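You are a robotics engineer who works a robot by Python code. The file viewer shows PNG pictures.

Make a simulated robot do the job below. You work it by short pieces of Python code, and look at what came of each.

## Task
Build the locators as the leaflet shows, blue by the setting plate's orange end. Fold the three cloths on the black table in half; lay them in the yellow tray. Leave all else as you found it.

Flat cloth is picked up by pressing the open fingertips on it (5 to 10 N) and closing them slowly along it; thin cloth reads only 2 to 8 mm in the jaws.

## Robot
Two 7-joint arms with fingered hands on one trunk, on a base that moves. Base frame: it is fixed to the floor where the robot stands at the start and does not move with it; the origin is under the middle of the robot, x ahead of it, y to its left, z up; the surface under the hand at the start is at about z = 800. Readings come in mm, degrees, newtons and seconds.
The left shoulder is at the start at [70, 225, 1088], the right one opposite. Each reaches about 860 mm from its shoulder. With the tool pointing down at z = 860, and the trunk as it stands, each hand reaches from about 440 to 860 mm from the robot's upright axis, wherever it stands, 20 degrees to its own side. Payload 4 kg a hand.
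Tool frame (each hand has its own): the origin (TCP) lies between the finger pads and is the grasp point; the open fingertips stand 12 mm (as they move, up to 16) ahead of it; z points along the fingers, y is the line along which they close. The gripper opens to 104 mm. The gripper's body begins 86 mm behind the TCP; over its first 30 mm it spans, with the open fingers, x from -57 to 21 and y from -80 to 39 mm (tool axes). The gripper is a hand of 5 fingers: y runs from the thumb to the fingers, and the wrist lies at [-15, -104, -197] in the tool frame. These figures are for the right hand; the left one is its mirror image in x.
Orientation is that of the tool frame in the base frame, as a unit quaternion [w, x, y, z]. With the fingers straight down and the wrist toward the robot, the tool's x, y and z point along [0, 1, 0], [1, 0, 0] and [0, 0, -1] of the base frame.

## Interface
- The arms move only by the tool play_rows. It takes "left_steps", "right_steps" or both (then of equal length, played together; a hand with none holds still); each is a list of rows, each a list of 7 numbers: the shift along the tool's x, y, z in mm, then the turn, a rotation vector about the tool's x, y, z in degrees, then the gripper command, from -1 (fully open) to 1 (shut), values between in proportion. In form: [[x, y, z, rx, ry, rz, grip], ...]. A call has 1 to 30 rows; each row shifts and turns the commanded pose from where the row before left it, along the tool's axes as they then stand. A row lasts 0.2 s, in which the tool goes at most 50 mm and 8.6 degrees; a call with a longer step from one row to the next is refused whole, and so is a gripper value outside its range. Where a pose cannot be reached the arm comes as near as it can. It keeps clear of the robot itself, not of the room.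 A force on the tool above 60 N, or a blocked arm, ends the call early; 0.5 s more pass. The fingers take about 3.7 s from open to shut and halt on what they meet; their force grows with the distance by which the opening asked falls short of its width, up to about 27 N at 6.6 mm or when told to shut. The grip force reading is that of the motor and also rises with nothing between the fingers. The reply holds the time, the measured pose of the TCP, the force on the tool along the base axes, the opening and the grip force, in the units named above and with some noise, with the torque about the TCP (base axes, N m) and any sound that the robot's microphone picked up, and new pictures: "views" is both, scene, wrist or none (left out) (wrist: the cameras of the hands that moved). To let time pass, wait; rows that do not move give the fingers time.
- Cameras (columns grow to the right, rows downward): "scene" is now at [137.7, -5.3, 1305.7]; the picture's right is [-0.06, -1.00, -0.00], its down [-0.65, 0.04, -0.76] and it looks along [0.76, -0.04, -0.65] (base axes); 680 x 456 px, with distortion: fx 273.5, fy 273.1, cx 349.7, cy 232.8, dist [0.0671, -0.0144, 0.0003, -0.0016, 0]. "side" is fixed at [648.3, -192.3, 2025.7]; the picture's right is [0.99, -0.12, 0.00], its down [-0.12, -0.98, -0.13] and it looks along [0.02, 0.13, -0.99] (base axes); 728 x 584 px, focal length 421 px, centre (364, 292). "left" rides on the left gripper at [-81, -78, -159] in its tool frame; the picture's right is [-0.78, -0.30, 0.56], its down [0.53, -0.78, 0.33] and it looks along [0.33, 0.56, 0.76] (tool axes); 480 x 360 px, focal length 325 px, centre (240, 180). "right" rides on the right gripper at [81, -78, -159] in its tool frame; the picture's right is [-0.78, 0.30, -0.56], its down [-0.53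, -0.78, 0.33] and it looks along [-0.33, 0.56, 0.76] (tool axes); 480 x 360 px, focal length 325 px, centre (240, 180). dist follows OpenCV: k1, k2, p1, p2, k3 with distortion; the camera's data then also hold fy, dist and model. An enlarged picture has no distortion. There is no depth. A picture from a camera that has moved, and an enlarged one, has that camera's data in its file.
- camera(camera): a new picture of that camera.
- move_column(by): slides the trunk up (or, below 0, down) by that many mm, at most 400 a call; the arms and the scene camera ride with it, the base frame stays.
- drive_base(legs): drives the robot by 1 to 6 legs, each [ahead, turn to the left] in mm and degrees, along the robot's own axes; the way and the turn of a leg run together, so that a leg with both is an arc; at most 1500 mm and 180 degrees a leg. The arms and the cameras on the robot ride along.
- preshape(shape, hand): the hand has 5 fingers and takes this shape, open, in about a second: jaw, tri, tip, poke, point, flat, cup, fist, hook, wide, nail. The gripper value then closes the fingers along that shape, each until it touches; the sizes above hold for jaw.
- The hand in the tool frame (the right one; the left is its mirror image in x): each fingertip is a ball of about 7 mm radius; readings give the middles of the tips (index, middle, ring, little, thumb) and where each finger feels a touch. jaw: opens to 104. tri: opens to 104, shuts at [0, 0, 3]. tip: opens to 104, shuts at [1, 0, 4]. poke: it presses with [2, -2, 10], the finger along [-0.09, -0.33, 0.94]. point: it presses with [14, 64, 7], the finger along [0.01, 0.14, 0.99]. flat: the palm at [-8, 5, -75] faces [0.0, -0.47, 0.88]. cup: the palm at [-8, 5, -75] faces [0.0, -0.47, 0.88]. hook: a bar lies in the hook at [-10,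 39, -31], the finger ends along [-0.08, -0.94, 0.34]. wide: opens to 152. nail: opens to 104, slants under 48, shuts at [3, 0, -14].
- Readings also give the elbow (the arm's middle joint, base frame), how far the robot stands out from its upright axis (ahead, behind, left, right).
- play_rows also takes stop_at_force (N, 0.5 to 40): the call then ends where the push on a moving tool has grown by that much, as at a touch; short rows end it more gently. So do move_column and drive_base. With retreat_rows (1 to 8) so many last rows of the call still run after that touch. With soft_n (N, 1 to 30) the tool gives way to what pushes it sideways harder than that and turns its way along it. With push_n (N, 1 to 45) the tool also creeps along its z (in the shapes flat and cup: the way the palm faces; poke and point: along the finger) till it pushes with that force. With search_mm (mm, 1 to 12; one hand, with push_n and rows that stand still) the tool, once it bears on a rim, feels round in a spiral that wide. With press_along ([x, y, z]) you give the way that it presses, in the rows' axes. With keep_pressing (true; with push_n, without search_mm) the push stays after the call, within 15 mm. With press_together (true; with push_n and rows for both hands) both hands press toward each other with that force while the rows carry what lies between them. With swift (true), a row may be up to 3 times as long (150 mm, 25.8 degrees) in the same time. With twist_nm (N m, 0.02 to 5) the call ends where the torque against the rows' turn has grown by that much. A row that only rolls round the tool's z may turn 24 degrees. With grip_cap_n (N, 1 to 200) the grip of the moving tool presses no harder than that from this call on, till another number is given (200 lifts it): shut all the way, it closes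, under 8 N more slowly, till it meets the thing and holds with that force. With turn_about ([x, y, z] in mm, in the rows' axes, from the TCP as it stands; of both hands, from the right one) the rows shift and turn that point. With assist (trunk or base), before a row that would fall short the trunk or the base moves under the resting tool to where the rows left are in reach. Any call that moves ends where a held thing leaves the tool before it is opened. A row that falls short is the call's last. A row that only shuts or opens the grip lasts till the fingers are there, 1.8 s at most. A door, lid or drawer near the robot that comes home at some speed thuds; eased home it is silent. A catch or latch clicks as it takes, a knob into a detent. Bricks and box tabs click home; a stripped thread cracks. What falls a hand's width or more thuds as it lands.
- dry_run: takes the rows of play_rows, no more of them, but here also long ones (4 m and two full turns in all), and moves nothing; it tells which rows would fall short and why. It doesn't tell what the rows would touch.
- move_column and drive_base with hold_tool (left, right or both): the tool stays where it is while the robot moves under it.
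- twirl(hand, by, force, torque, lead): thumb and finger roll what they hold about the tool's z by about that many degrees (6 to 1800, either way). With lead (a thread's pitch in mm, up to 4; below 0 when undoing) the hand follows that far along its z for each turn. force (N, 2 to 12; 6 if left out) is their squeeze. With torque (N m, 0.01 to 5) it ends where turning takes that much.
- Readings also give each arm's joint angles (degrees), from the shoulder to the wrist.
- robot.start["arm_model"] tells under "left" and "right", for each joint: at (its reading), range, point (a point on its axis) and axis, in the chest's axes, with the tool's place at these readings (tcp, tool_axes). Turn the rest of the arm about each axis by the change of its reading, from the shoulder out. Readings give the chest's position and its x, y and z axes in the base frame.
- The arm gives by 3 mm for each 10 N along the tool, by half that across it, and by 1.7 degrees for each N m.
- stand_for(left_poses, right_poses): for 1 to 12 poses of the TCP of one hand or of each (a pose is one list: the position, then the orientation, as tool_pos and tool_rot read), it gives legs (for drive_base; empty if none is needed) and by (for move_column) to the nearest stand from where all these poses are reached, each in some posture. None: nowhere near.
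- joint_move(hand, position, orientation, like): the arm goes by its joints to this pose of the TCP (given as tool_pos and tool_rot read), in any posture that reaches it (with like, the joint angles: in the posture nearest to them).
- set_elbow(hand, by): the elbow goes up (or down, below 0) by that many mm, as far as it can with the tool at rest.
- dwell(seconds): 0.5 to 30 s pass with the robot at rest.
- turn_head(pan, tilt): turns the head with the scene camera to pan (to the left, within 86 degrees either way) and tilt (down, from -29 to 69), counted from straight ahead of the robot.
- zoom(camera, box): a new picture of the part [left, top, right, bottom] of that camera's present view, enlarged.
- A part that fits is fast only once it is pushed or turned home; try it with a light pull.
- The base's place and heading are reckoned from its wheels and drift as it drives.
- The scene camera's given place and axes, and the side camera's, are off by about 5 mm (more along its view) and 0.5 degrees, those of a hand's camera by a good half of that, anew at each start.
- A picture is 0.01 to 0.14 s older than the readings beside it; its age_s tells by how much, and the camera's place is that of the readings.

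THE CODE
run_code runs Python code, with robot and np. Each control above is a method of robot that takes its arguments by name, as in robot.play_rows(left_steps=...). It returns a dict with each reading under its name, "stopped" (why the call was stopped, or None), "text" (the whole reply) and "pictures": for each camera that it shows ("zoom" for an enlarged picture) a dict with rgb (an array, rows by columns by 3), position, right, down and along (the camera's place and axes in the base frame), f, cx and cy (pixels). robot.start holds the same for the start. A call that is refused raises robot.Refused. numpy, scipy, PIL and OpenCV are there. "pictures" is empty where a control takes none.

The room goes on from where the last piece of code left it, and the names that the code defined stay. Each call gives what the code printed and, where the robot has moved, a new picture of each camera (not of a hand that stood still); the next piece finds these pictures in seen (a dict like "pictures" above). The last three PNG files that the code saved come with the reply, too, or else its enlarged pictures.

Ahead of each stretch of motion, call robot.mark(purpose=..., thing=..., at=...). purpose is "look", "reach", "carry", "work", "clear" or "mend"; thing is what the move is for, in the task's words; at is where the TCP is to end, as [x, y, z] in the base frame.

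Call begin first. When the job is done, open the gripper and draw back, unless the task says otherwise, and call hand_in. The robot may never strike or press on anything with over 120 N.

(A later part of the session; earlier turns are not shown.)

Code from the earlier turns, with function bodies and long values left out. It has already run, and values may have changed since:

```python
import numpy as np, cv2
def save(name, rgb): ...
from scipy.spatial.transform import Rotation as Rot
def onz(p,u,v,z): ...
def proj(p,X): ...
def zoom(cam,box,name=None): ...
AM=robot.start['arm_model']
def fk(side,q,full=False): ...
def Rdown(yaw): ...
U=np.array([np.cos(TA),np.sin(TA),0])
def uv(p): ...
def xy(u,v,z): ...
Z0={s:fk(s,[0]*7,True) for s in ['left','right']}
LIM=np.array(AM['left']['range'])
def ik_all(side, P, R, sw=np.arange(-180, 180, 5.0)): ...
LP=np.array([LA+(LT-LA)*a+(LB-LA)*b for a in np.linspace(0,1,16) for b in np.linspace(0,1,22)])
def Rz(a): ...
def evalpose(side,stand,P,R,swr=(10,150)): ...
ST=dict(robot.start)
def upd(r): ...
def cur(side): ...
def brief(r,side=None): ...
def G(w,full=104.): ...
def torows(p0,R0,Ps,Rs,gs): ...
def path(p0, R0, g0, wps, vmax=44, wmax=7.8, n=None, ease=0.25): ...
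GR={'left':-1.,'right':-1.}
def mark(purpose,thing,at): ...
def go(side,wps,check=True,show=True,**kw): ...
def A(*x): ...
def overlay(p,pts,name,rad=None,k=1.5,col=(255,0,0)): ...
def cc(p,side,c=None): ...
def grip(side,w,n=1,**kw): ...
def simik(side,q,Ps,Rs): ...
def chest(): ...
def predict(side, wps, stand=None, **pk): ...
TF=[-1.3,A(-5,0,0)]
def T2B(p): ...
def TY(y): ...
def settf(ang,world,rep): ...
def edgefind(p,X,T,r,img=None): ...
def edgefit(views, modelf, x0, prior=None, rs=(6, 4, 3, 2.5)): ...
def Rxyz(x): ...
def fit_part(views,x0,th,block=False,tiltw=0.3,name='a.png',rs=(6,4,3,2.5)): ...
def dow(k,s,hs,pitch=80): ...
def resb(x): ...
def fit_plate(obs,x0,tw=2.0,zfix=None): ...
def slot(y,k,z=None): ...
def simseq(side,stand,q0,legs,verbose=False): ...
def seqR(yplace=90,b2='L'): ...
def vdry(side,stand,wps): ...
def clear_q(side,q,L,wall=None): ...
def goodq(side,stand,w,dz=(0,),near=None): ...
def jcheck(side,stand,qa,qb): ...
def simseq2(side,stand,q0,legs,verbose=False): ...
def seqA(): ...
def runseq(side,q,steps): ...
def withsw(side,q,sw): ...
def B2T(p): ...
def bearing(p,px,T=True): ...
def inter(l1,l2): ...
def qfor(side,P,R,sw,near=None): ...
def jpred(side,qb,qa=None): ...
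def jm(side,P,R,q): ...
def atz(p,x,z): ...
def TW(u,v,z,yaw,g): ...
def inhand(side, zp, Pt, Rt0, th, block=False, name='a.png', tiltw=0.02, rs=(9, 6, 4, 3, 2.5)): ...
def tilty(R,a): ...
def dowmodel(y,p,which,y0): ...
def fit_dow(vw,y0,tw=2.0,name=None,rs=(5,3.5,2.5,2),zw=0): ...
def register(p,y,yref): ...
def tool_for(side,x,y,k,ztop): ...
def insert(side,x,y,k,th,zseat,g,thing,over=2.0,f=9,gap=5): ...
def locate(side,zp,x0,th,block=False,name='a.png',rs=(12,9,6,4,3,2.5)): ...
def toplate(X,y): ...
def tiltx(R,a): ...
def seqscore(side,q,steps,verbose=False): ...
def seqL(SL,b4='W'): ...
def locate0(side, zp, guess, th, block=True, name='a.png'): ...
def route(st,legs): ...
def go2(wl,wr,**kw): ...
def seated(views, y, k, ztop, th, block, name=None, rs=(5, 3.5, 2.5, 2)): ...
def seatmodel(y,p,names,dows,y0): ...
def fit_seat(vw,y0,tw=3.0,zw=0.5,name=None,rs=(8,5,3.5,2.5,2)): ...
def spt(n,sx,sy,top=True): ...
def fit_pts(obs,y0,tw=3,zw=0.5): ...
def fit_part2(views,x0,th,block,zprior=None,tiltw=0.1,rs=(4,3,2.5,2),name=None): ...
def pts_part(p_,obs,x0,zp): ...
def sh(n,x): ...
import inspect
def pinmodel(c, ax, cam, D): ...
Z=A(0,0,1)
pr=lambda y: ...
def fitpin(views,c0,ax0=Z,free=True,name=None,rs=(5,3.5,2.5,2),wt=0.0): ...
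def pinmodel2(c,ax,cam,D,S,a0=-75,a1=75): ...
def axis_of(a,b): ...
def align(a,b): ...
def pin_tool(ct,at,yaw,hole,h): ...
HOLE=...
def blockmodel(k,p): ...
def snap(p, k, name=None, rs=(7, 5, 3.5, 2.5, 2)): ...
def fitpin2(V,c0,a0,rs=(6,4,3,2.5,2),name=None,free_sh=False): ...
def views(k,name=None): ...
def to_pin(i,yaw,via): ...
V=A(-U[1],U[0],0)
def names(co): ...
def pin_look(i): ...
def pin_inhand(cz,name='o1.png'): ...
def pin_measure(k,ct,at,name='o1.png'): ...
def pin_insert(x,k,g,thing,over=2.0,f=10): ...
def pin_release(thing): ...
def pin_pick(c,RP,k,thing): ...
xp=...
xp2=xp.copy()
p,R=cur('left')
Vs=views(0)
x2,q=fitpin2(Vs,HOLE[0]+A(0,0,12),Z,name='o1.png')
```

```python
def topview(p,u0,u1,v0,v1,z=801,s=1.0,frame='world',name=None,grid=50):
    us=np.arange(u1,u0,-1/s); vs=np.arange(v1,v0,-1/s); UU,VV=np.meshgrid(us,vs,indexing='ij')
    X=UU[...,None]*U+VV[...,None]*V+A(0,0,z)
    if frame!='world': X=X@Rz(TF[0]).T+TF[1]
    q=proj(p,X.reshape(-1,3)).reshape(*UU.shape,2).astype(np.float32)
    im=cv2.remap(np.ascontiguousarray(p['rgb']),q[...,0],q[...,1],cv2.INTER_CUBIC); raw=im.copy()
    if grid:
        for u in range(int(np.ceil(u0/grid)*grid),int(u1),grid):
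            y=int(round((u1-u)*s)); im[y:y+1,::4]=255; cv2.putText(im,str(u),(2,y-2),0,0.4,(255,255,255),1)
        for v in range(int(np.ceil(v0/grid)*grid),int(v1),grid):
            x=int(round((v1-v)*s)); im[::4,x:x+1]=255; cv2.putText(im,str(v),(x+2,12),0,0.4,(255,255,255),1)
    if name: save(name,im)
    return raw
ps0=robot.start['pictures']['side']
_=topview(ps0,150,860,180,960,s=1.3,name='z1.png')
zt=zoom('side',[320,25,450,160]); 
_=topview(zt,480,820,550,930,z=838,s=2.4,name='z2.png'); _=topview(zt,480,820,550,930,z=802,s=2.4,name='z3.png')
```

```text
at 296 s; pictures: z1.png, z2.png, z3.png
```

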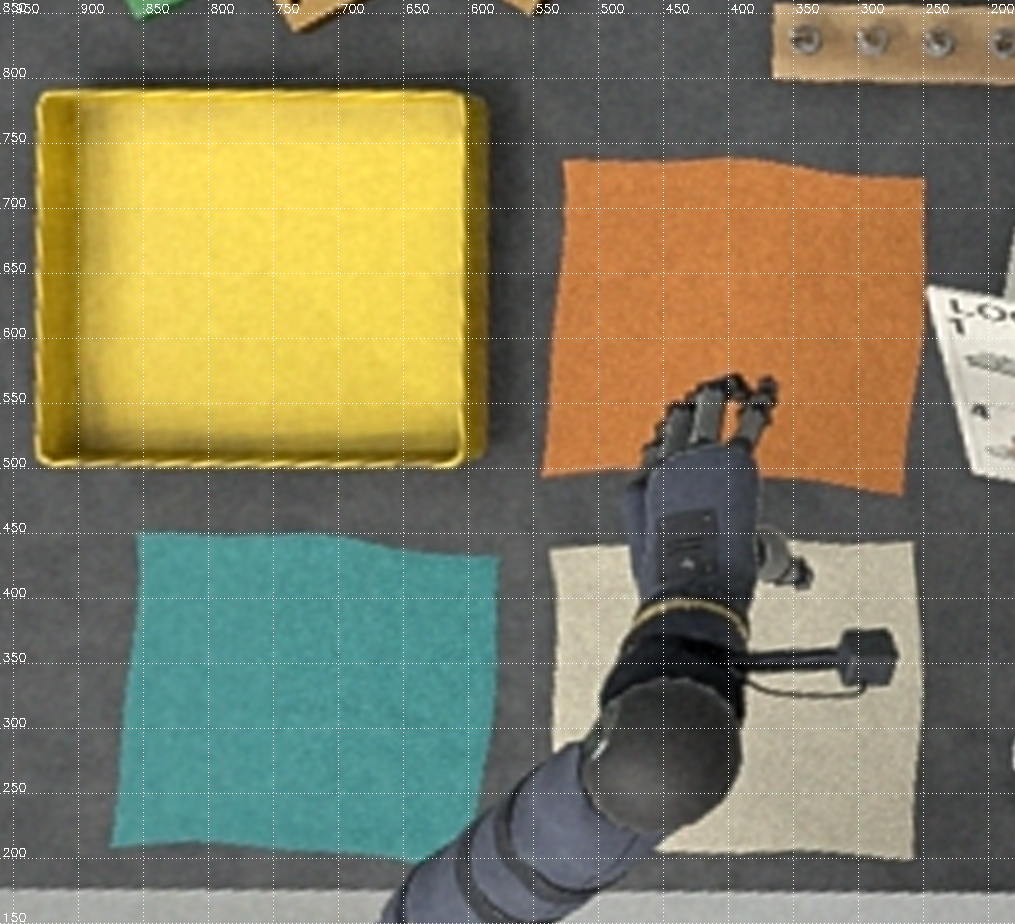

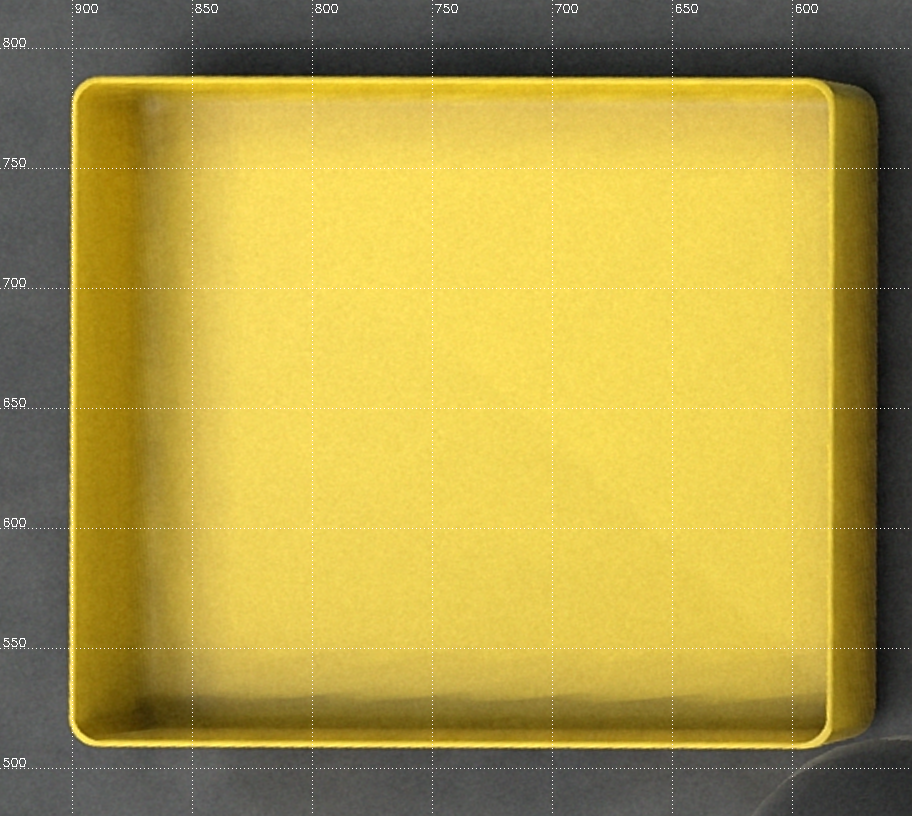

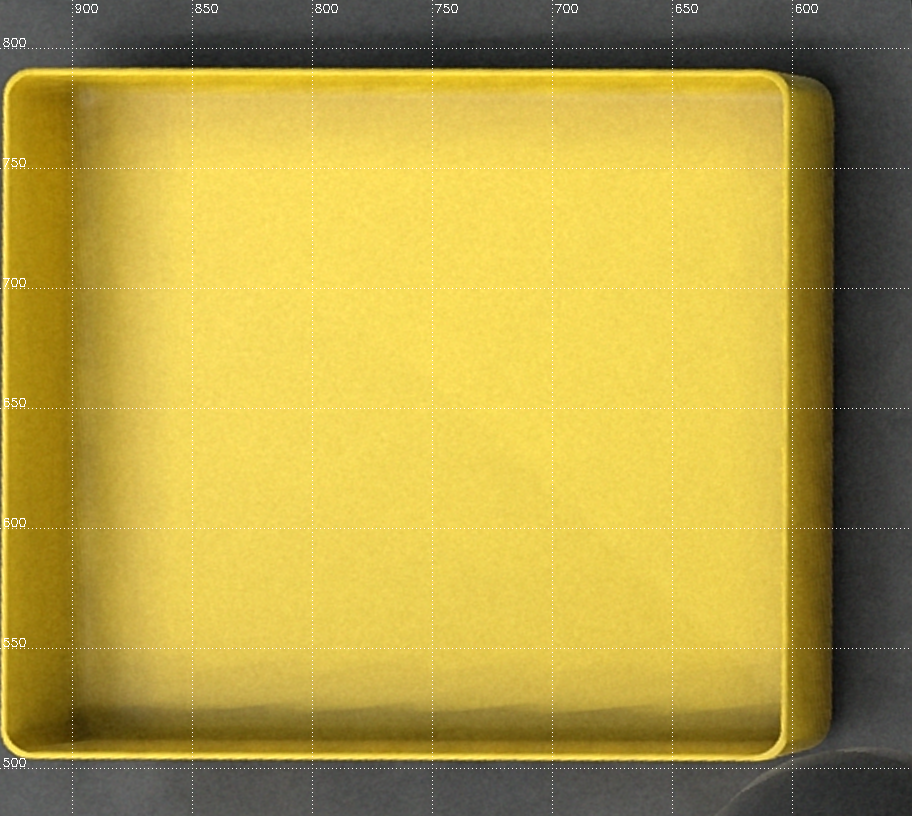

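```python
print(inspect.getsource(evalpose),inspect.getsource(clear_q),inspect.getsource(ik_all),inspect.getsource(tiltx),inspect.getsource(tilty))
print(AM['left']['point'],AM['left']['tcp'])
print(chest(), B2T(chest()[0]))
```

```text
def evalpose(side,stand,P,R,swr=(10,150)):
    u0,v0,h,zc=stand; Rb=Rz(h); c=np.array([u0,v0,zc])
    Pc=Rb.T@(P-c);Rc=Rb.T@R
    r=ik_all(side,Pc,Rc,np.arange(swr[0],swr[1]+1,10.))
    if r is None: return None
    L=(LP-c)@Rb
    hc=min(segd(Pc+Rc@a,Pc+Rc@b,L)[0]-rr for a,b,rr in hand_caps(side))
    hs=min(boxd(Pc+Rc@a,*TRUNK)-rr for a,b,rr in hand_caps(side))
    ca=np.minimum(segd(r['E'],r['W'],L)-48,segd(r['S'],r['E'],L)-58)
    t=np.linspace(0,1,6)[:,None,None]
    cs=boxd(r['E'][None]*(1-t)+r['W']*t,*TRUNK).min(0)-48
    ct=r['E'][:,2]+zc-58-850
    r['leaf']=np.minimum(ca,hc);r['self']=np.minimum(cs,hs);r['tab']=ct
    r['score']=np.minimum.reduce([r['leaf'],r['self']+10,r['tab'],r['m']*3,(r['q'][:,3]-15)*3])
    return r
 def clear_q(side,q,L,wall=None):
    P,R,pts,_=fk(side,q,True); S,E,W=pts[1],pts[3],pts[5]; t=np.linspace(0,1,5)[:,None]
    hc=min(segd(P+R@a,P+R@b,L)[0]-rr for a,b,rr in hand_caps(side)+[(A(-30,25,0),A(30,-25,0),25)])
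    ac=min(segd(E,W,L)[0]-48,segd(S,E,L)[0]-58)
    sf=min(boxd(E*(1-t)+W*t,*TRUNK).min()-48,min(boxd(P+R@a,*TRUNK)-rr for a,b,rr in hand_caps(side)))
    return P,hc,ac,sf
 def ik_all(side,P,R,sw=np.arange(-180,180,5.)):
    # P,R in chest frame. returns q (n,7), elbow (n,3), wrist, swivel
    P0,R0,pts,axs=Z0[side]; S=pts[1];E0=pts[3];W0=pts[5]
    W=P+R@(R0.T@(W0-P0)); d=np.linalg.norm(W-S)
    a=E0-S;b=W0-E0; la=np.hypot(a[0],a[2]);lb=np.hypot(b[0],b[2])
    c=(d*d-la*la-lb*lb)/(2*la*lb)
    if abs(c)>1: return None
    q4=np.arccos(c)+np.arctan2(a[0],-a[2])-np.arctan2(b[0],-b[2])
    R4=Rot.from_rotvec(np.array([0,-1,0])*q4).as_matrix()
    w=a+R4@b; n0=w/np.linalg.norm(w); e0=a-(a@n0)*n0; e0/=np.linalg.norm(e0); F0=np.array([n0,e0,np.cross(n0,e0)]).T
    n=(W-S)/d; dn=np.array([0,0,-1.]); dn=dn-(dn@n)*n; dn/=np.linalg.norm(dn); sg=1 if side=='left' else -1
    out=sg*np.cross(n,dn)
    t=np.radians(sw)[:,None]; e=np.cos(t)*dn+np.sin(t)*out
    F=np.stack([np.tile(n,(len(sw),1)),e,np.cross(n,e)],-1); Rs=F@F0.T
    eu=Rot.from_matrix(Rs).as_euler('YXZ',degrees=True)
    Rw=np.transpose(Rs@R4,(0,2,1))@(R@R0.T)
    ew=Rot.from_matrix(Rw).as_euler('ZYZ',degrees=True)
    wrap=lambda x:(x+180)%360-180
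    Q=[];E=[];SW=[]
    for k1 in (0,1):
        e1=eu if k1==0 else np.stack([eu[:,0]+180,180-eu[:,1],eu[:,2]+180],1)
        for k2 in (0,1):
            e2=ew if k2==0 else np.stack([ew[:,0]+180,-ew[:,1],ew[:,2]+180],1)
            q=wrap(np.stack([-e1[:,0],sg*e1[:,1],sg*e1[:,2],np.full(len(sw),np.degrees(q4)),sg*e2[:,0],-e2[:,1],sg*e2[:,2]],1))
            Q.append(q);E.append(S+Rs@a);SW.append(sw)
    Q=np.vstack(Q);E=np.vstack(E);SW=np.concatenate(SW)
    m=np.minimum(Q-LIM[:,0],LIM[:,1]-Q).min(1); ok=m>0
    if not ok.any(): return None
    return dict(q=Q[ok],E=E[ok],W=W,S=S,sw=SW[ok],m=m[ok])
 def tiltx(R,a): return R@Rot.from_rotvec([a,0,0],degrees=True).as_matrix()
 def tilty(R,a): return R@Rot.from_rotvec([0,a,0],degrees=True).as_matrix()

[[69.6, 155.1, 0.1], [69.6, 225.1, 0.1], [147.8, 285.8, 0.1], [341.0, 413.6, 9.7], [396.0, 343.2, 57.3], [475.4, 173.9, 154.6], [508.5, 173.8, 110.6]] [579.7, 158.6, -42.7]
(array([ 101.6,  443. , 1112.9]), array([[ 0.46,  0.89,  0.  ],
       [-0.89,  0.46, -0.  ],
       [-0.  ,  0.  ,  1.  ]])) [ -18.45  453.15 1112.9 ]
at 296 s; pictures: none, as the robot has not moved
```

```python
CL={'teal':(322,726,-4.5),'white':(321,396,0.3),'orange':(611,396,-3.3)}
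def pair(u,v,z,phi,tilt=0,d=111,toe=4):
    o={}
    for s,sg in (('left',1),('right',-1)):
        P=A(u,v,z)+Rz(phi)@A(0,sg*d,0)
        R=Rz(phi)@Rot.from_rotvec([0,-tilt,0],degrees=True).as_matrix()@Rdown(-sg*toe)
        o[s]=(P,R)
    return o
print(pair(0,0,0,0,20)['left'][1][:,2])
KEY=[(n+'_p',pair(u,v,812,f)) for n,(u,v,f) in CL.items()]+[(n+'_l',pair(u+(25 if u<400 else 0),v,965,f,10)) for n,(u,v,f) in CL.items()]+[('far',pair(775,742,930,0,20)),('farend',pair(665,742,828,0,20)),('near',pair(640,742,828,0,0))]
def stand_score(st,verbose=False):
    w=1e9
    for n,pp in KEY:
        for s in ('left','right'):
            r=evalpose(s,st,*pp[s],swr=(20,110))
            sc=-99 if r is None else r['score'].max()
            if verbose and r is not None:
                i=r['score'].argmax(); print('%-9s %-5s %4.0f sw %3.0f leaf %4.0f self %4.0f'%(n,s,sc,r['sw'][i],r['leaf'][i],r['self'][i]),r['q'][i].round())
            elif verbose: print(n,s,None)
            w=min(w,sc)
            if w<0 and not verbose: return w
    return w
res=[]
for u0 in (-140,-110,-80,-50,-20):
  for v0 in (520,570,620,670):
    for h in (-10,0,10):
      for zc in (1120,1180,1240):
        st=(u0,v0,h,zc); res.append((stand_score(st),st))
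res.sort(key=lambda t:-t[0]); print(res[:15]); stand_score(res[0][1],True)
```

```text
[ 0.34  0.   -0.94]
[(np.float64(-7.292093910188385), (-80, 670, -10, 1240)), (np.float64(-9.336093515161508), (-110, 570, -10, 1240)), (-99, (-140, 520, -10, 1120)), (-99, (-140, 520, -10, 1180)), (-99, (-140, 520, -10, 1240)), (-99, (-140, 520, 0, 1120)), (-99, (-140, 520, 0, 1180)), (-99, (-140, 520, 0, 1240)), (-99, (-140, 520, 10, 1120)), (-99, (-140, 520, 10, 1180)), (-99, (-140, 520, 10, 1240)), (-99, (-140, 570, -10, 1120)), (-99, (-140, 570, -10, 1180)), (-99, (-140, 570, -10, 1240)), (-99, (-140, 570, 0, 1120))]
teal_p    left    42 sw  40 leaf  614 self  102 [-18.  33. -14. 130.   5. -70.  34.]
teal_p    right   91 sw  80 leaf  347 self  101 [  61.   19. -107.  114.   16.  -83.   98.]
white_p   left    72 sw  80 leaf  309 self  122 [  63.    1. -106.   95.   26.  -91.  112.]
white_p   right   98 sw  60 leaf  130 self  205 [ -3.  47. -13. 111.  37. -56.  12.]
orange_p  left    -7 sw  20 leaf  220 self  148 [ 61. -20. -32.  13.  -6. -45.  44.]
orange_p  right   24 sw  20 leaf   24 self  180 [ 51.  11. -15.  37.  27. -50. -15.]
teal_l left None
teal_l    right   49 sw  80 leaf  353 self   90 [ 72.  19. -95. 128.  23. -99.  95.]
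white_l   left    55 sw 110 leaf  352 self  112 [  96.   -5. -113.  108.   49.  -92.  126.]
white_l   right   56 sw  40 leaf  196 self  196 [  3.  38.   6. 125.  42. -76.   5.]
orange_l  left    74 sw  90 leaf  270 self  206 [ 81.   2. -94.  58.  39. -63.  75.]
orange_l  right   38 sw  20 leaf   38 self  186 [ 47.  16. -12.  68.  26. -66.  -6.]
far       left    93 sw  20 leaf  557 self  194 [ 52.  15. -13.  46.  12. -40.   7.]
far right None
farend    left   172 sw  90 leaf  548 self  268 [ 57.  43. -84.  72.   7. -36.  81.]
farend    right   28 sw  60 leaf  360 self  146 [ 59. -13. -73.  24.   4. -28.  61.]
near      left   159 sw  70 leaf  552 self  250 [ 51.  38. -60.  68.  38. -51.  39.]
near right None
at 296 s; pictures: none, as the robot has not moved
```

```python
def psc(st,pp,verbose=False,n=''):
    w=1e9
    for s in ('left','right'):
        r=evalpose(s,st,*pp[s],swr=(20,110))
        if r is None:
            P,R=pp[s]; Rb=Rz(st[2]); c=A(st[0],st[1],st[3]); P0,R0,pts,_=Z0[s]
            d=np.linalg.norm(Rb.T@(P+R@(R0.T@(pts[5]-P0))-c)-pts[1]); sc=-40-max(0,d-635)-max(0,240-d)
            if verbose: print(n,s,'none d',round(d))
        else:
            sc=r['score'].max()
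            if verbose:
                i=r['score'].argmax(); print('%-9s %-5s %4.0f sw %3.0f leaf %4.0f self %4.0f'%(n,s,sc,r['sw'][i],r['leaf'][i],r['self'][i]),r['q'][i].round())
        w=min(w,sc if sc!=r is None or True else sc) if False else min(w,sc)
    return w
def keys(ut,tilt=20):
    K={}
    for n,(u,v,f) in CL.items():
        K[n+'_p']=pair(u,v,812,f); K[n+'_l']=pair(u+(45 if u<400 else 0),v,950,f,8 if u<400 else 15)
    K['touch']=pair(ut+112,742,925,0,tilt); K['end']=pair(ut,742,828,0,tilt); return K
from scipy.optimize import minimize
import time
for ut in (560,600,655):
    K=keys(ut); bst=None
    for x0 in ([-60,600,0,1180],[-40,640,-5,1220]):
        f=lambda x:-min(psc(tuple(x),pp) for pp in K.values())
        t0=time.time(); s=minimize(f,x0,method='Nelder-Mead',options=dict(maxfev=120,initial_simplex=np.array([x0]*5)+np.vstack([np.zeros(4),np.diag([30,40,8,50])])))
        print(ut,s.x.round(),round(-s.fun),round(time.time()-t0))
        if bst is None or s.fun<bst.fun: bst=s
    if ut==560:
        for n,pp in K.items(): psc(tuple(bst.x),pp,True,n)
```

```text
560 [ -73.  583.   -2. 1262.] 24 2
560 [ -45.  583.   -5. 1332.] 24 2
teal_p    left    66 sw  40 leaf  614 self  143 [-18.  29.  -5. 122.  18. -62.  14.]
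teal_p    right   87 sw  90 leaf  308 self   93 [  67.    7. -118.  107.   23.  -85.  118.]
teal_l    left    28 sw  20 leaf  633 self  121 [ -5.  17.   8. 135.  21. -85.   1.]
teal_l    right   79 sw 110 leaf  363 self  101 [  94.    3. -119.  117.   40.  -87.  125.]
white_p   left    85 sw  80 leaf  309 self  103 [  60.    7. -110.  103.   19.  -87.  109.]
white_p   right   71 sw  40 leaf  130 self  155 [-18.  28.  -1. 120.  21. -62.  10.]
white_l   left    74 sw 100 leaf  337 self  112 [  86.    5. -112.  113.   36.  -90.  116.]
white_l   right   35 sw  20 leaf  170 self  129 [ -4.  17.  11. 132.  23. -84.  -1.]
orange_p  left    34 sw  70 leaf  220 self  156 [ 62. -11. -82.  26.  36. -44.  50.]
orange_p  right   24 sw  20 leaf   24 self  153 [ 35.  14. -11.  59.  18. -56.  -0.]
orange_l  left    84 sw  80 leaf  267 self  200 [ 72.   5. -88.  67.  23. -60.  74.]
orange_l  right   37 sw  20 leaf   37 self  159 [ 30.  18.  -8.  87.  16. -63.   4.]
touch     left   170 sw  60 leaf  562 self  242 [ 47.  37. -47.  72.  26. -39.  33.]
touch     right   56 sw  80 leaf  336 self  181 [ 70.  -4. -89.  46.  17. -47.  74.]
end       left   169 sw  80 leaf  561 self  251 [ 36.  49. -64.  88.   0. -35.  71.]
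end       right   81 sw  70 leaf  312 self  154 [ 54.   4. -89.  67.  -3. -59.  86.]
600 [ -73.  589.   -1. 1245.] 24 2
600 [ -45.  580.   -1. 1303.] 24 2
655 [ -68.  613.    3. 1175.] 16 2
655 [ -34.  601.    2. 1276.] 18 2
at 296 s; pictures: none, as the robot has not moved
```

```python
def psc(st,pp,verbose=False,n=''):
    w=1e9
    for s in ('left','right'):
        r=evalpose(s,st,*pp[s],swr=(20,110))
        if r is None:
            P,R=pp[s]; Rb=Rz(st[2]); c=A(st[0],st[1],st[3]); P0,R0,pts,_=Z0[s]
            d=np.linalg.norm(Rb.T@(P+R@(R0.T@(pts[5]-P0))-c)-pts[1]); sc=-40-max(0,d-635)-max(0,240-d)
            if verbose: print(n,s,'none d',round(d))
        else:
            S_=np.minimum.reduce([r['leaf']*3,r['self']+10,r['tab'],r['m']*3,(r['q'][:,3]-15)*2]); sc=S_.max()
            if verbose:
                i=S_.argmax(); print('%-9s %-5s %4.0f sw %3.0f leaf %4.0f self %4.0f'%(n,s,sc,r['sw'][i],r['leaf'][i],r['self'][i]),r['q'][i].round())
        w=min(w,sc)
    return w
def opt(K,verbose=False):
    bst=None
    for x0 in ([-60,600,0,1200],[-40,600,0,1290],[-20,590,3,1340]):
        f=lambda x:-min(psc(tuple(x),pp) for pp in K.values())+max(0,x[0]-20)
        s=minimize(f,x0,method='Nelder-Mead',options=dict(maxfev=160,initial_simplex=np.array([x0]*5)+np.vstack([np.zeros(4),np.diag([30,40,8,50])])))
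        print(s.x.round(),round(-s.fun))
        if bst is None or s.fun<bst.fun: bst=s
    if verbose:
        for n,pp in K.items(): psc(tuple(bst.x),pp,True,n)
    return bst.x
K=keys(590); opt(K)
K=keys(650,25); K['nearF']=pair(635,742,825,0,0); opt(K,True)
```

```text
[ -55.  569.   -1. 1291.] 31
[ -47.  570.   -1. 1305.] 33
[  19.  562.   -1. 1389.] 43
[ -70.  606.    2. 1196.] 18
[  19.  601.    0. 1366.] 30
[  15.  585.    2. 1361.] 31
teal_p    left    94 sw  30 leaf  614 self  134 [-31.  15.  -2. 113.  14. -44.  -4.]
teal_p    right   96 sw  20 leaf  373 self   86 [  9.  15. -78. 100. -25. -82.  84.]
teal_l    left    33 sw  20 leaf  633 self   81 [-27.  11.   6. 133.  18. -61.  -8.]
teal_l    right   31 sw  30 leaf  331 self   21 [  20.   15.  -80.  119.  -22. -101.   77.]
white_p   left    89 sw  30 leaf  309 self   80 [ 19.   7. -89.  92. -17. -82.  86.]
white_p   right   93 sw  90 leaf  130 self  171 [-32.  51. -21. 113.  -7. -35.  57.]
white_l   left    37 sw  30 leaf  337 self   27 [ 24.   6. -82. 110. -20. -97.  73.]
white_l   right   31 sw  20 leaf  170 self   81 [-30.   1.  24. 134.  27. -63. -21.]
orange_p  left    31 sw  70 leaf  220 self  118 [ 51. -13. -91.  31.  22. -40.  67.]
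orange_p  right   72 sw  20 leaf   24 self  144 [ 14.  15.  -2.  70.  17. -48.  -3.]
orange_l  left    78 sw  70 leaf  267 self  160 [ 57.   3. -89.  73.   6. -64.  81.]
orange_l  right  110 sw  20 leaf   37 self  154 [  6.  17.   3.  99.  15. -53.   1.]
touch     left    73 sw  20 leaf  555 self  142 [ 35.  11. -14.  51.  19. -23.  -4.]
touch     right   31 sw  30 leaf  336 self  119 [ 48. -11. -45.  31. -34. -32.  71.]
end       left    97 sw  20 leaf  548 self  130 [ 15.  12. -10.  64.  17. -15.  -5.]
end       right   63 sw  50 leaf  318 self   98 [ 37.  -1. -73.  47. -34. -45.  95.]
nearF     left    93 sw  20 leaf  552 self  132 [ 24.  12. -12.  61.  17. -47.  -2.]
nearF     right   59 sw  50 leaf  315 self  115 [ 44.  -2. -68.  45.   8. -49.  61.]
at 296 s; pictures: none, as the robot has not moved
```

```python
K=keys(650,25); K['nearF']=pair(635,742,825,0,0)
def f2(x):
    return -min(psc((x[0],x[1],x[2] if n.startswith(('white','orange')) else x[4],x[3]),pp) for n,pp in K.items())+max(0,x[0]-20)
for x0 in ([-60,600,-20,1250,15],[-20,600,-20,1330,15],[-80,570,-15,1200,15]):
    s=minimize(f2,x0,method='Nelder-Mead',options=dict(maxfev=260,initial_simplex=np.array([x0]*6)+np.vstack([np.zeros(5),np.diag([30,40,8,50,8])])))
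    print(s.x.round(),round(-s.fun))
x=s.x
for n,pp in K.items(): psc((x[0],x[1],x[2] if n.startswith(('white','orange')) else x[4],x[3]),pp,True,n)
```

```text
[  -5.  571.  -20. 1342.    7.] 42
[   3.  615.  -15. 1371.    5.] 45
[ -58.  547.  -13. 1202.    7.] 32
teal_p    left    54 sw  60 leaf  614 self  140 [ -1.  50. -23. 126.  28. -64.  28.]
teal_p    right   70 sw 100 leaf  273 self   74 [  80.    5. -120.  116.   37.  -92.  132.]
teal_l    left    32 sw  40 leaf  633 self  160 [ 11.  38.  -7. 133.  36. -86.  18.]
teal_l    right   60 sw 110 leaf  322 self   93 [ 100.    7. -112.  124.   51.  -95.  129.]
white_p   left    58 sw 100 leaf  309 self   75 [  79.   17. -122.  125.   30.  -92.  131.]
white_p   right   55 sw  60 leaf  130 self  138 [ 16.  48. -44. 126.  22. -68.  41.]
white_l   left    32 sw 100 leaf  337 self   93 [  92.   23. -108.  133.   42. -101.  122.]
white_l   right   33 sw  40 leaf  170 self  146 [ 22.  34. -24. 133.  28. -89.  27.]
orange_p  left   115 sw  70 leaf  220 self  216 [ 59.  23. -73.  73.  30. -65.  62.]
orange_p  right   72 sw  30 leaf   24 self  153 [ 46.   8. -33.  59.  22. -61.  11.]
orange_l  left   135 sw  90 leaf  267 self  249 [ 81.  31. -93.  93.  30. -70.  82.]
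orange_l  right  110 sw  50 leaf   37 self  212 [ 54.  23. -48.  83.  27. -62.  30.]
touch     left    32 sw  20 leaf  555 self  197 [ 63.   7. -19.  31.  31. -31. -15.]
touch     right   32 sw  20 leaf  322 self  164 [ 62. -12. -28.  31. -22. -41.  46.]
end       left   105 sw  70 leaf  548 self  234 [ 51.  33. -64.  67.  17. -25.  47.]
end       right   93 sw  80 leaf  246 self  189 [ 63.   8. -91.  63.   2. -59.  90.]
nearF     left    79 sw  20 leaf  552 self  166 [ 47.  11. -16.  55.  22. -62.  -5.]
nearF     right   75 sw  60 leaf  262 self  177 [ 61.   3. -68.  52.  26. -64.  56.]
at 296 s; pictures: none, as the robot has not moved
```

```python
def clothseq(name,ut,tilt=22):
    u,v,f=CL[name]; dv=742-v; S=[]
    S.append(('to '+name,[(u,v,860,f,0),(u,v,812,f,0)]))
    if name=='teal': C=[(u+4,v,865,f,0),(u+55,v+3,945,f*0.7,6),(u+190,738,968,f*0.2,15),(ut+80,742,958,0,tilt),(ut+112,742,925,0,tilt)]
    elif name=='white': C=[(u+4,v+3,865,f,0),(u+55,v+55,945,f,6),(u+170,v+230,968,0,14),(ut+70,728,962,0,tilt),(ut+112,742,925,0,tilt)]
    else: C=[(u,v+3,865,f,0),(u,v+50,948,f*0.7,8),(u+25,v+200,968,f*0.3,16),(ut+90,728,962,0,tilt),(ut+112,742,925,0,tilt)]
    S.append(('carry',C)); S.append(('lay',[(ut+70,742,885,0,tilt),(ut,742,832,0,tilt+3)])); S.append(('off',[(ut-25,742,850,0,tilt),(ut-50,742,900,0,12)]))
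    return S
def sim2(st,q0,seq,verbose=False):
    u0,v0,h,zc=st; Rb=Rz(h); c=A(u0,v0,zc); L=((LP-c)@Rb)[::2]; worst=np.full(6,1e9); qs={}
    for s in ('left','right'):
        q=np.array(q0[s],float)
        for name,wps in seq:
            P,R=fk(s,q); W_=[(*pair(*w[:3],w[3],w[4],toe=7)[s],0) for w in wps]
            rows,Ps,Rm=path(Rb@P+c,Rb@R,0,W_,vmax=40,wmax=7)
            o=simik(s,q,(Ps-c)@Rb,Rb.T@Rm); cl=[]
            for (qq,E,W,e) in o[1::2]+o[-1:]:
                _,hc,ac,sf=clear_q(s,qq,L); cl.append([hc,ac,sf,np.minimum(qq-LIM[:,0],LIM[:,1]-qq).min(),qq[3],-e])
            q=o[-1][0]; m=np.array(cl).min(0); worst=np.minimum(worst,m)
            if verbose: print('%-5s %-9s'%(s,name),len(rows),m.round(),q.round(),(Rb@o[-1][1]+c).round())
        qs[s]=q
    return worst
q0={s:ST[s+'_joint angles'] for s in ('left','right')}
SEQ=clothseq('white',625)+clothseq('orange',600)+clothseq('teal',585)
for st in [(-70,580,0,1240),(-45,580,0,1290),(-45,600,0,1290),(-20,580,0,1290),(-20,580,0,1330),(-20,560,0,1330),(5,575,0,1360)]:
    print(st,sim2(st,q0,SEQ).round())
```

```text
(-70, 580, 0, 1240) [22. 73. 82.  8. 16. -6.]
(-45, 580, 0, 1290) [22. 73. 60. 10. 20. -0.]
(-45, 600, 0, 1290) [22. 73. 60.  8. 24. -0.]
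(-20, 580, 0, 1290) [22. 73. 36.  6. 39. -0.]
(-20, 580, 0, 1330) [22. 73. 51. 10. 27. -0.]
(-20, 560, 0, 1330) [22. 73. 51.  5. 15. -0.]
(5, 575, 0, 1360) [22. 73. 33.  8. 32. -0.]
at 296 s; pictures: none, as the robot has not moved
```

```python
st=(-25,583,0,1318)
print(sim2(st,q0,SEQ,True).round())
def vdry2(st,seq):
    u0,v0,h,zc=st; Rb=Rz(h); c0=A(u0,v0,zc); c,Rc=chest(); kw={}
    for s in ('left','right'):
        W_=[pair(*w[:3],w[3],w[4],toe=7)[s] for n,ws in seq for w in ws]
        kw[s+'_steps']=torows(*cur(s),[Rc@Rb.T@(P-c0)+c for P,R in W_],[Rc@Rb.T@R for P,R in W_],[GR[s]]*len(W_))
    return robot.dry_run(**kw)['text']
for n,ut in (('white',625),('orange',600),('teal',585)): print(n,vdry2(st,clothseq(n,ut))[:900])
print(vdry2(st,clothseq('white',625)+clothseq('orange',600))[:900])
```

```text
left  to white  11 [281. 427.  53.  19.  99.  -0.] [  53.    4. -115.   99.   11.  -84.  110.] [ 302.  815. 1111.]
left  carry     19 [287. 446.  65.  19.  56.  -0.] [  73.   33. -109.   56.    9.  -16.   92.] [ 318.  971. 1229.]
left  lay       5 [556. 641. 252.  46.  62.  -0.] [ 48.  43. -89.  72. -27. -28. 107.] [ 236. 1017. 1148.]
left  off       4 [567. 651. 262.  43.  85.  -0.] [  68.   53. -104.   94.   12.  -35.   83.] [ 239. 1061. 1233.]
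left  to orange 17 [225. 307. 150.  13.  33.  -0.] [  60.  -10. -102.   33.   41.  -38.   63.] [ 323.  733. 1156.]
left  carry     15 [238. 318. 171.  19.  47.  -0.] [  69.   38. -100.   65.    8.  -21.   85.] [ 296.  997. 1217.]
left  lay       5 [560. 644. 248.  53.  70.  -0.] [ 43.  46. -83.  78. -28. -30. 103.] [ 214. 1030. 1141.]
left  off       4 [572. 655. 251.  45.  91.  -0.] [ 60.  57. -96.  99.  10. -38.  80.] [ 215. 1073. 1219.]
left  to teal   11 [584. 678. 105.  17. 110.  -0.] [  42.   66. -103.  117.  -10.  -45.   92.] [ 144. 1101. 1201.]
left  carry     14 [564. 648. 105.  11.  69.  -0.] [ 63.  41. -91.  69.  10. -24.  76.] [ 278. 1010. 1200.]
left  lay       5 [562. 646. 243.  62.  74.  -0.] [ 36.  47. -74.  82. -27. -30.  96.] [ 191. 1034. 1127.]
left  off       4 [575. 658. 243.  42.  93.  -0.] [ 52.  59. -86. 102.  10. -40.  75.] [ 194. 1079. 1202.]
right to white  12 [130. 300. 105.  10. 114.  -0.] [  53.   70. -118.  117.  -15.  -43.  104.] [ 144.   55. 1233.]
right carry     19 [138. 290. 101.  11.  29.  -0.] [  67.   -9. -101.   29.   17.  -33.   81.] [ 341.  430. 1191.]
right lay       5 [364. 310. 154.  18.  40.  -0.] [  57.    0. -107.   54.   -7.  -51.  106.] [ 319.  376. 1134.]
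right off       4 [368. 292. 175.  29.  69.  -0.] [  66.    9. -102.   78.   16.  -63.   90.] [ 343.  327. 1180.]
right to orange 17 [ 22.  73. 207.  34.  66.  -0.] [  68.   40. -113.   66.   42.  -22.   66.] [ 288.  162. 1211.]
right carry     15 [ 28.  95. 178.  20.  44.  -0.] [  68.   -3. -102.   44.   14.  -41.   87.] [ 348.  395. 1192.]
right lay       5 [365. 303. 157.  23.  51.  -0.] [  57.    3. -107.   61.   -8.  -56.  106.] [ 317.  362. 1131.]
right off       4 [370. 289. 175.  30.  75.  -0.] [  65.   10. -102.   84.   14.  -67.   92.] [ 340.  319. 1174.]
right to teal   12 [373. 284.  52.  20.  94.  -0.] [  48.   12. -111.  105.    5.  -88.  109.] [ 281.  305. 1093.]
right carry     14 [373. 284.  59.  16.  50.  -0.] [ 67.  -0. -99.  50.  10. -45.  87.] [ 347.  380. 1185.]
right lay       5 [365. 300. 154.  25.  56.  -0.] [  54.    4. -104.   65.  -11.  -59.  104.] [ 310.  352. 1122.]
right off       4 [371. 286. 167.  32.  78.  -0.] [ 62.  11. -99.  87.  11. -70.  90.] [ 331.  312. 1160.]
[22. 73. 52. 10. 29. -0.]
white every row is in reach
left fingertips at the last pose, as now bent (base frame): [[618.0, 4.0, 697.0], [635.0, 11.0, 698.0], [633.0, 58.0, 749.0], [644.0, 64.0, 755.0], [610.0, 56.0, 687.0]]
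right fingertips at the last pose, as now bent (base frame): [[460.0, -110.0, 704.0], [447.0, -121.0, 704.0], [390.0, -66.0, 748.0], [380.0, -70.0, 755.0], [388.0, -21.0, 681.0]]
orange every row is in reach
left fingertips at the last pose, as now bent (base frame): [[607.0, 27.0, 696.0], [624.0, 33.0, 698.0], [622.0, 80.0, 749.0], [632.0, 86.0, 755.0], [599.0, 78.0, 687.0]]
right fingertips at the last pose, as now bent (base frame): [[449.0, -88.0, 704.0], [435.0, -99.0, 704.0], [379.0, -44.0, 748.0], [369.0, -48.0, 755.0], [376.0, 1.0, 681.0]]
teal every row is in reach
left fingertips at the last pose, as now bent (base frame): [[600.0, 40.0, 696.0], [617.0, 46.0, 698.0], [615.0, 93.0, 749.0], [625.0, 99.0, 755.0], [592.0, 91.0, 687.0]]
right fingertips at the last pose, as now bent (base frame): [[442.0, -75.0, 704.0], [428.0, -86.0, 704.0], [372.0, -31.0, 748.0], [362.0, -35.0, 755.0], [370.0, 15.0, 681.0]]
every row is in reach
left fingertips at the last pose, as now bent (base frame): [[607.0, 27.0, 697.0], [624.0, 33.0, 698.0], [622.0, 80.0, 749.0], [632.0, 86.0, 755.0], [599.0, 78.0, 687.0]]
right fingertips at the last pose, as now bent (base frame): [[449.0, -88.0, 704.0], [435.0, -99.0, 703.0], [379.0, -44.0, 748.0], [369.0, -48.0, 755.0], [376.0, 1.0, 681.0]]
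at 296 s; pictures: scene, side
```

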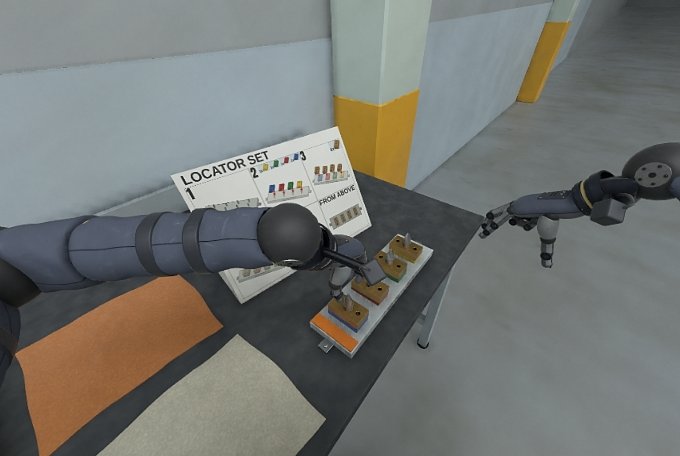

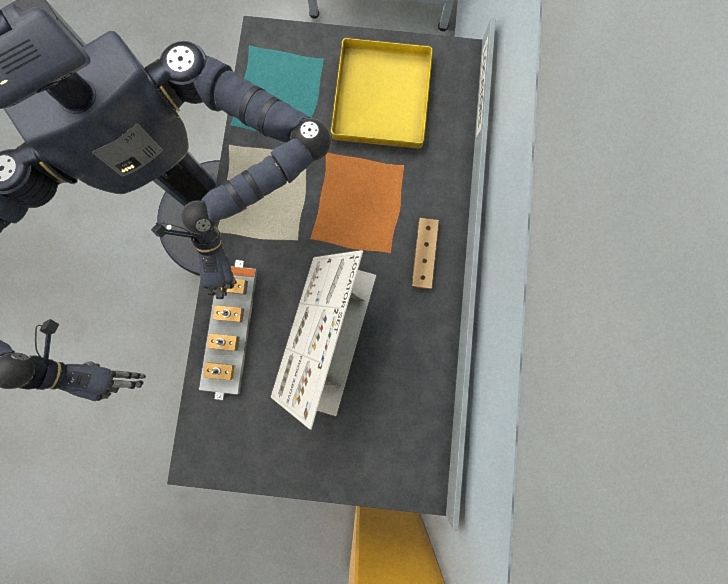

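```python
pts=[xy(-211+300*np.cos(t),665+300*np.sin(t),0) for t in np.linspace(0,6.28,40)]
overlay(ps0,pts,'o1.png',k=1.2)
x_,y_,h_=ST['robot x, y, heading']; s0=(*B2T([x_,y_,0])[:2],h_-TY(0)); print(s0)
route(s0,[[-286,0],[209,-s0[2]]])
```

```text
(np.float64(-15.893428490920343), np.float64(452.47856004715027), np.float64(-47.7397125926876))
-208 664 -47.7 col 365
-23 582 0.0 col 276
at 296 s; pictures: o1.png
```

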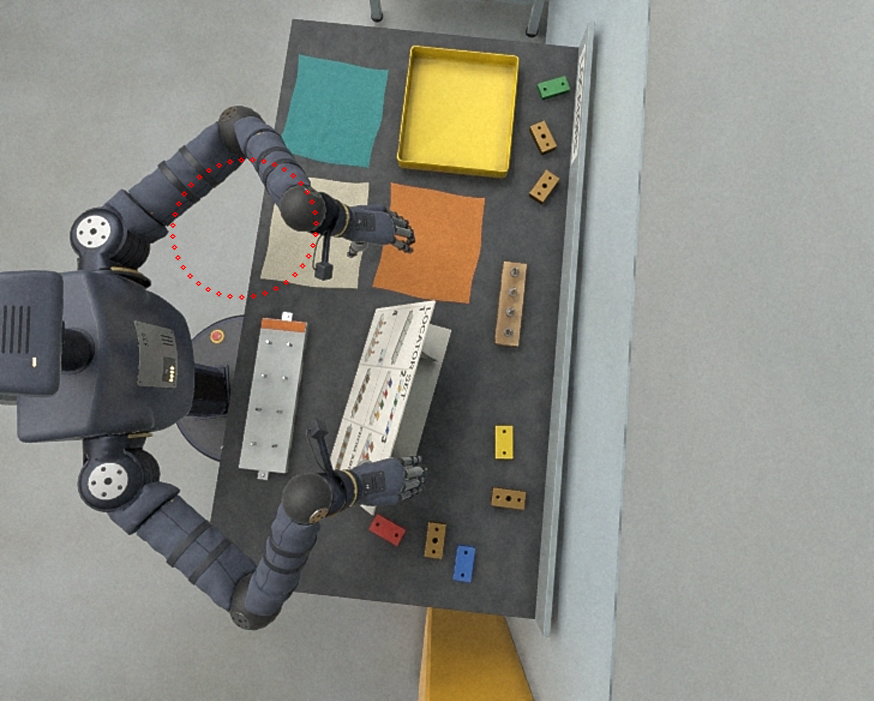

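```python
mark('reach','white cloth',T2B([321,396,812]))
r=upd(robot.move_column(by=205)); brief(r); print(ST['chest position'])
if min(cur('left')[0][2],cur('right')[0][2])>1110 and not r['stopped']:
    r=upd(robot.drive_base(legs=[[-286,0],[209,47.7]])); brief(r); print(ST['robot x, y, heading'],ST['chest position'])
```

```text
stopped: None t 299.1
left [ 299.    24.1 1129.6] yaw -96.8 z [ 0. -0. -1.] F [-2.4, -3.7, 0.2] w 38.5 f 0.0 q [88.2, 28.3, -86.4, 119.3, 58.2, -73.6, 60.7] el [595.0, 281.0, 1310.0]
right [  28.  -182.3 1154.9] yaw -24.8 z [-0. -0. -1.] F [-0.1, -1.7, -0.1] w 101.4 f 0.1 q [94.1, 77.3, -88.7, 102.7, 100.6, -59.1, -14.5] el [-306.0, 51.0, 1325.0]
[101.5, 443.1, 1318.0]
stopped: None t 303.8
left [ 575.6  453.9 1129.7] yaw -47.2 z [ 0.  0. -1.] F [-0.4, -2.5, -0.3] w 38.5 f 0.0 q [88.2, 28.3, -86.3, 119.4, 58.3, -73.7, 60.7] el [571.0, 845.0, 1310.0]
right [ 557.2  113.4 1155. ] yaw 24.9 z [-0. -0. -1.] F [2.0, -1.5, -0.3] w 101.4 f 0.0 q [94.0, 77.3, -88.5, 102.7, 100.6, -59.1, -14.5] el [162.0, 10.0, 1325.0]
[128.4, 577.3, -12.8] [128.9, 574.8, 1318.0]
at 304 s; pictures: scene, right, left, side
```

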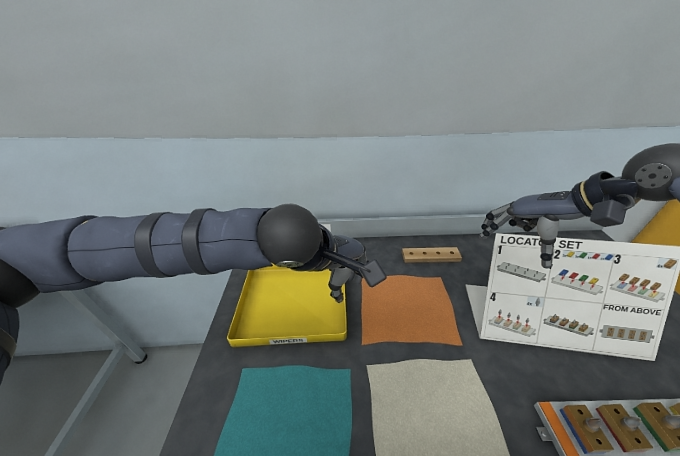

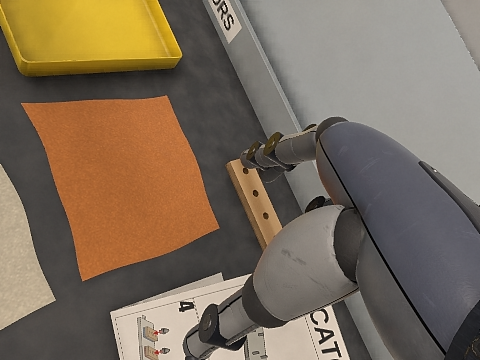

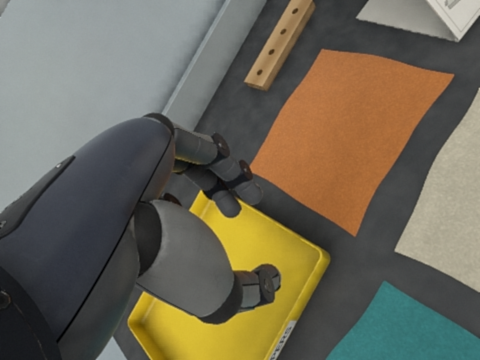

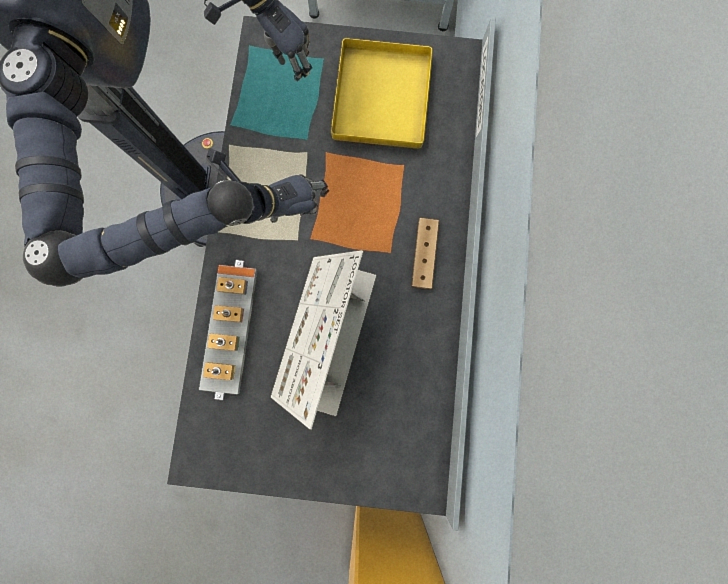

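```python
def corner(cam,u,v,half=14,side=None):
    W_,H_={'scene':(680,456),'side':(728,584),'left':(480,360),'right':(480,360)}[cam]
    hh=half*H_/W_; z=zoom(cam,[u-half,v-hh,u+half,v+hh]) if False else None
    p=seen[cam]; g_=cv2.cvtColor(np.ascontiguousarray(p['rgb']),cv2.COLOR_RGB2LAB).astype(np.float32)
    gg=(g_[...,0]+1.5*np.hypot(g_[...,1]-128,g_[...,2]-128)).astype(np.float32)
    c=cv2.cornerSubPix(gg,np.array([[[u,v]]],np.float32),(4,4),(-1,-1),(3,40,0.01))[0,0]
    pp=cc(p,cam) if cam in ('left','right') else p
    return onz(pp,c[0],c[1],801.5)
OB={'o_fl':{'side':(404,164),'scene':(362,277),'left':(251,170),'right':(167,96)},
    'o_fr':{'side':(391,252),'scene':(440,277),'left':(322,49),'right':(219,228)},
    'o_nl':{'side':(326,153),'scene':(362,345),'left':(355,236),'right':(21,102)},
    'o_nr':{'side':(311,239),'scene':(462,346),'left':(455,74),'right':(82,281)},
    'w_fl':{'side':(308,152),'scene':(366,365),'left':(395,251)},
    'w_fr':{'side':(298,240),'scene':(471,360),'right':(55,301)},
    't_fr':{'side':(307,138),'scene':(351,369),'left':(384,281)},
    't_fl':{'side':(323,58),'scene':(243,368)}}
PT={n:{c:corner(c,*q) for c,q in d.items()} for n,d in OB.items()}
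for n,d in PT.items(): print(n,{c:(uv(P) if c=='side' else B2T(P))[:2].round(1) for c,P in d.items()})
def rigid(Aa,Bb):
    a,b=Aa.mean(0),Bb.mean(0); H=(Aa-a)[:,:2].T@(Bb-b)[:,:2]; ang=np.degrees(np.arctan2(H[0,1]-H[1,0],H[0,0]+H[1,1])); return ang,a,b,np.abs((Aa-a)@Rz(ang).T+b-Bb).max()
for cam in ('scene','left','right'):
    ns=[n for n in PT if cam in PT[n]]; ang,a,b,e=rigid(np.array([PT[n]['side'] for n in ns]),np.array([PT[n][cam] for n in ns]))
    print(cam,round(ang,2),round(e,1),Rz(ang)@(xy(500,500,801)-a)+b)
```

```text
o_fl {'side': array([736.8, 527. ]), 'scene': array([731.6, 521.9]), 'left': array([729.9, 529.6]), 'right': array([741. , 534.2])}
o_fr {'side': array([722.8, 248.8]), 'scene': array([725.1, 255.5]), 'left': array([730.8, 249.5]), 'right': array([731.2, 255.5])}
o_nl {'side': array([494.1, 543.2]), 'scene': array([491.2, 542.4]), 'left': array([496.6, 544.4]), 'right': array([496.6, 545.4])}
o_nr {'side': array([480.1, 266.4]), 'scene': array([484.5, 264.6]), 'left': array([486. , 263.7]), 'right': array([488.5, 267.3])}
w_fl {'side': array([437.3, 537.3]), 'scene': array([436.5, 533.8]), 'left': array([440.8, 536.1])}
w_fr {'side': array([443.5, 257.8]), 'scene': array([447. , 256.3]), 'right': array([451.6, 258.9])}
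t_fr {'side': array([432.8, 577. ]), 'scene': array([428. , 575.5]), 'left': array([433.6, 577.7])}
t_fl {'side': array([451.2, 854.6]), 'scene': array([440.5, 852.9])}
scene -0.53 7.2 [612.3  355.18 801.  ]
left -0.75 7.8 [616.18 355.25 801.  ]
right -0.54 1.1 [619.05 357.3  801.  ]
at 304 s; pictures: none, as the robot has not moved
```

```python
settf(-0.6,xy(500,500,801),A(616.3,356.0,801))
x_,y_,h_=ST['robot x, y, heading']; print(B2T([x_,y_,0]),h_-TY(0))
zs1=zoom('side',[205,130,425,270]); zs2=zoom('side',[215,30,345,150])
im1=topview(zs1,170,770,220,570,s=1.6,name='z1.png'); im2=topview(zs2,170,480,550,900,s=1.6,name='z2.png')
```

```text
[-26.43 599.45   0.  ] 0.8999999999999986
at 304 s; pictures: z1.png, z2.png
```

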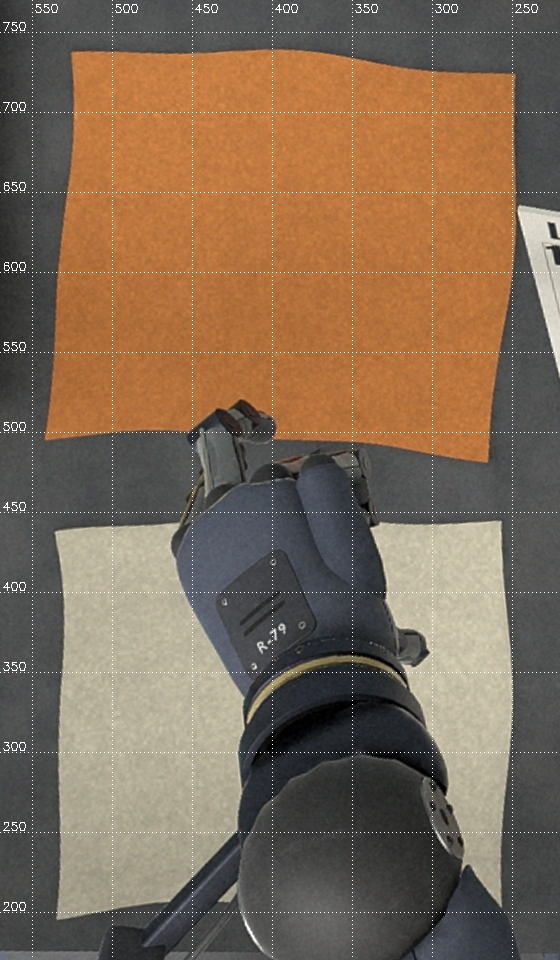

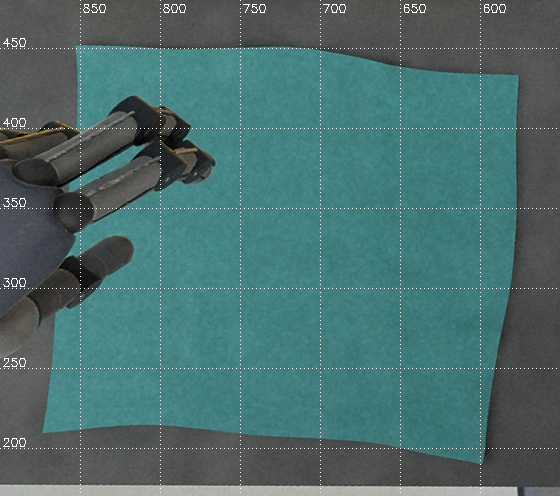

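```python
CL={'teal':(323,721,-4.5),'white':(321.5,391,0.0),'orange':(611,391.5,-3.5)}
TOE=7
def PW(u,v,z,phi,tilt,g,d=111):
    o=pair(u,v,z,phi,tilt,d,TOE); M=Rz(TY(0))
    return [(T2B(o[s][0]),M@o[s][1],g) for s in ('left','right')]
def GO2(ws,**kw):
    W_=[PW(*w) for w in ws]; return go2([w[0] for w in W_],[w[1] for w in W_],**kw)
def PRED(ws):
    W_=[PW(*w) for w in ws]
    for i,s in enumerate(('left','right')): predict(s,[w[i] for w in W_])
u,v,f=CL['white']; g=G(56)
ws=[(u+15,v+3,930,f,0,g,122),(u,v,850,f,0,g,111)]
PRED(ws)
mark('reach','white cloth',PW(u,v,812,f,0,g)[0][0])
r=GO2(ws)
```

```text
rows 9 hand clr 276 arm clr 439 jointmargin 21 err 0 elbowz 1130 q [  57.    1. -113.  101.   16.  -88.  109.] el [ 510.  705. 1130.]
rows 10 hand clr 123 arm clr 315 jointmargin 11 err 0 elbowz 1267 q [  62.   77. -122.  122.  -11.  -41.  100.] el [ 144.   13. 1267.]
10 rows
stopped: None t 306.3
left [442.8 400.  849.8] yaw -20.8 z [ 0. -0. -1.] F [-0.8, -4.9, -1.4] w 54.8 f 0.0 q [56.4, 1.3, -113.3, 101.3, 15.5, -87.8, 109.1] el [508.0, 706.0, 1129.0]
right [389.9 184.4 849.9] yaw -6.6 z [-0.    0.01 -1.  ] F [1.0, -1.4, 0.7] w 54.3 f 0.0 q [60.0, 77.7, -120.6, 122.4, -11.0, -40.2, 99.3] el [141.0, 13.0, 1266.0]
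at 306 s; pictures: scene, right, left, side
```

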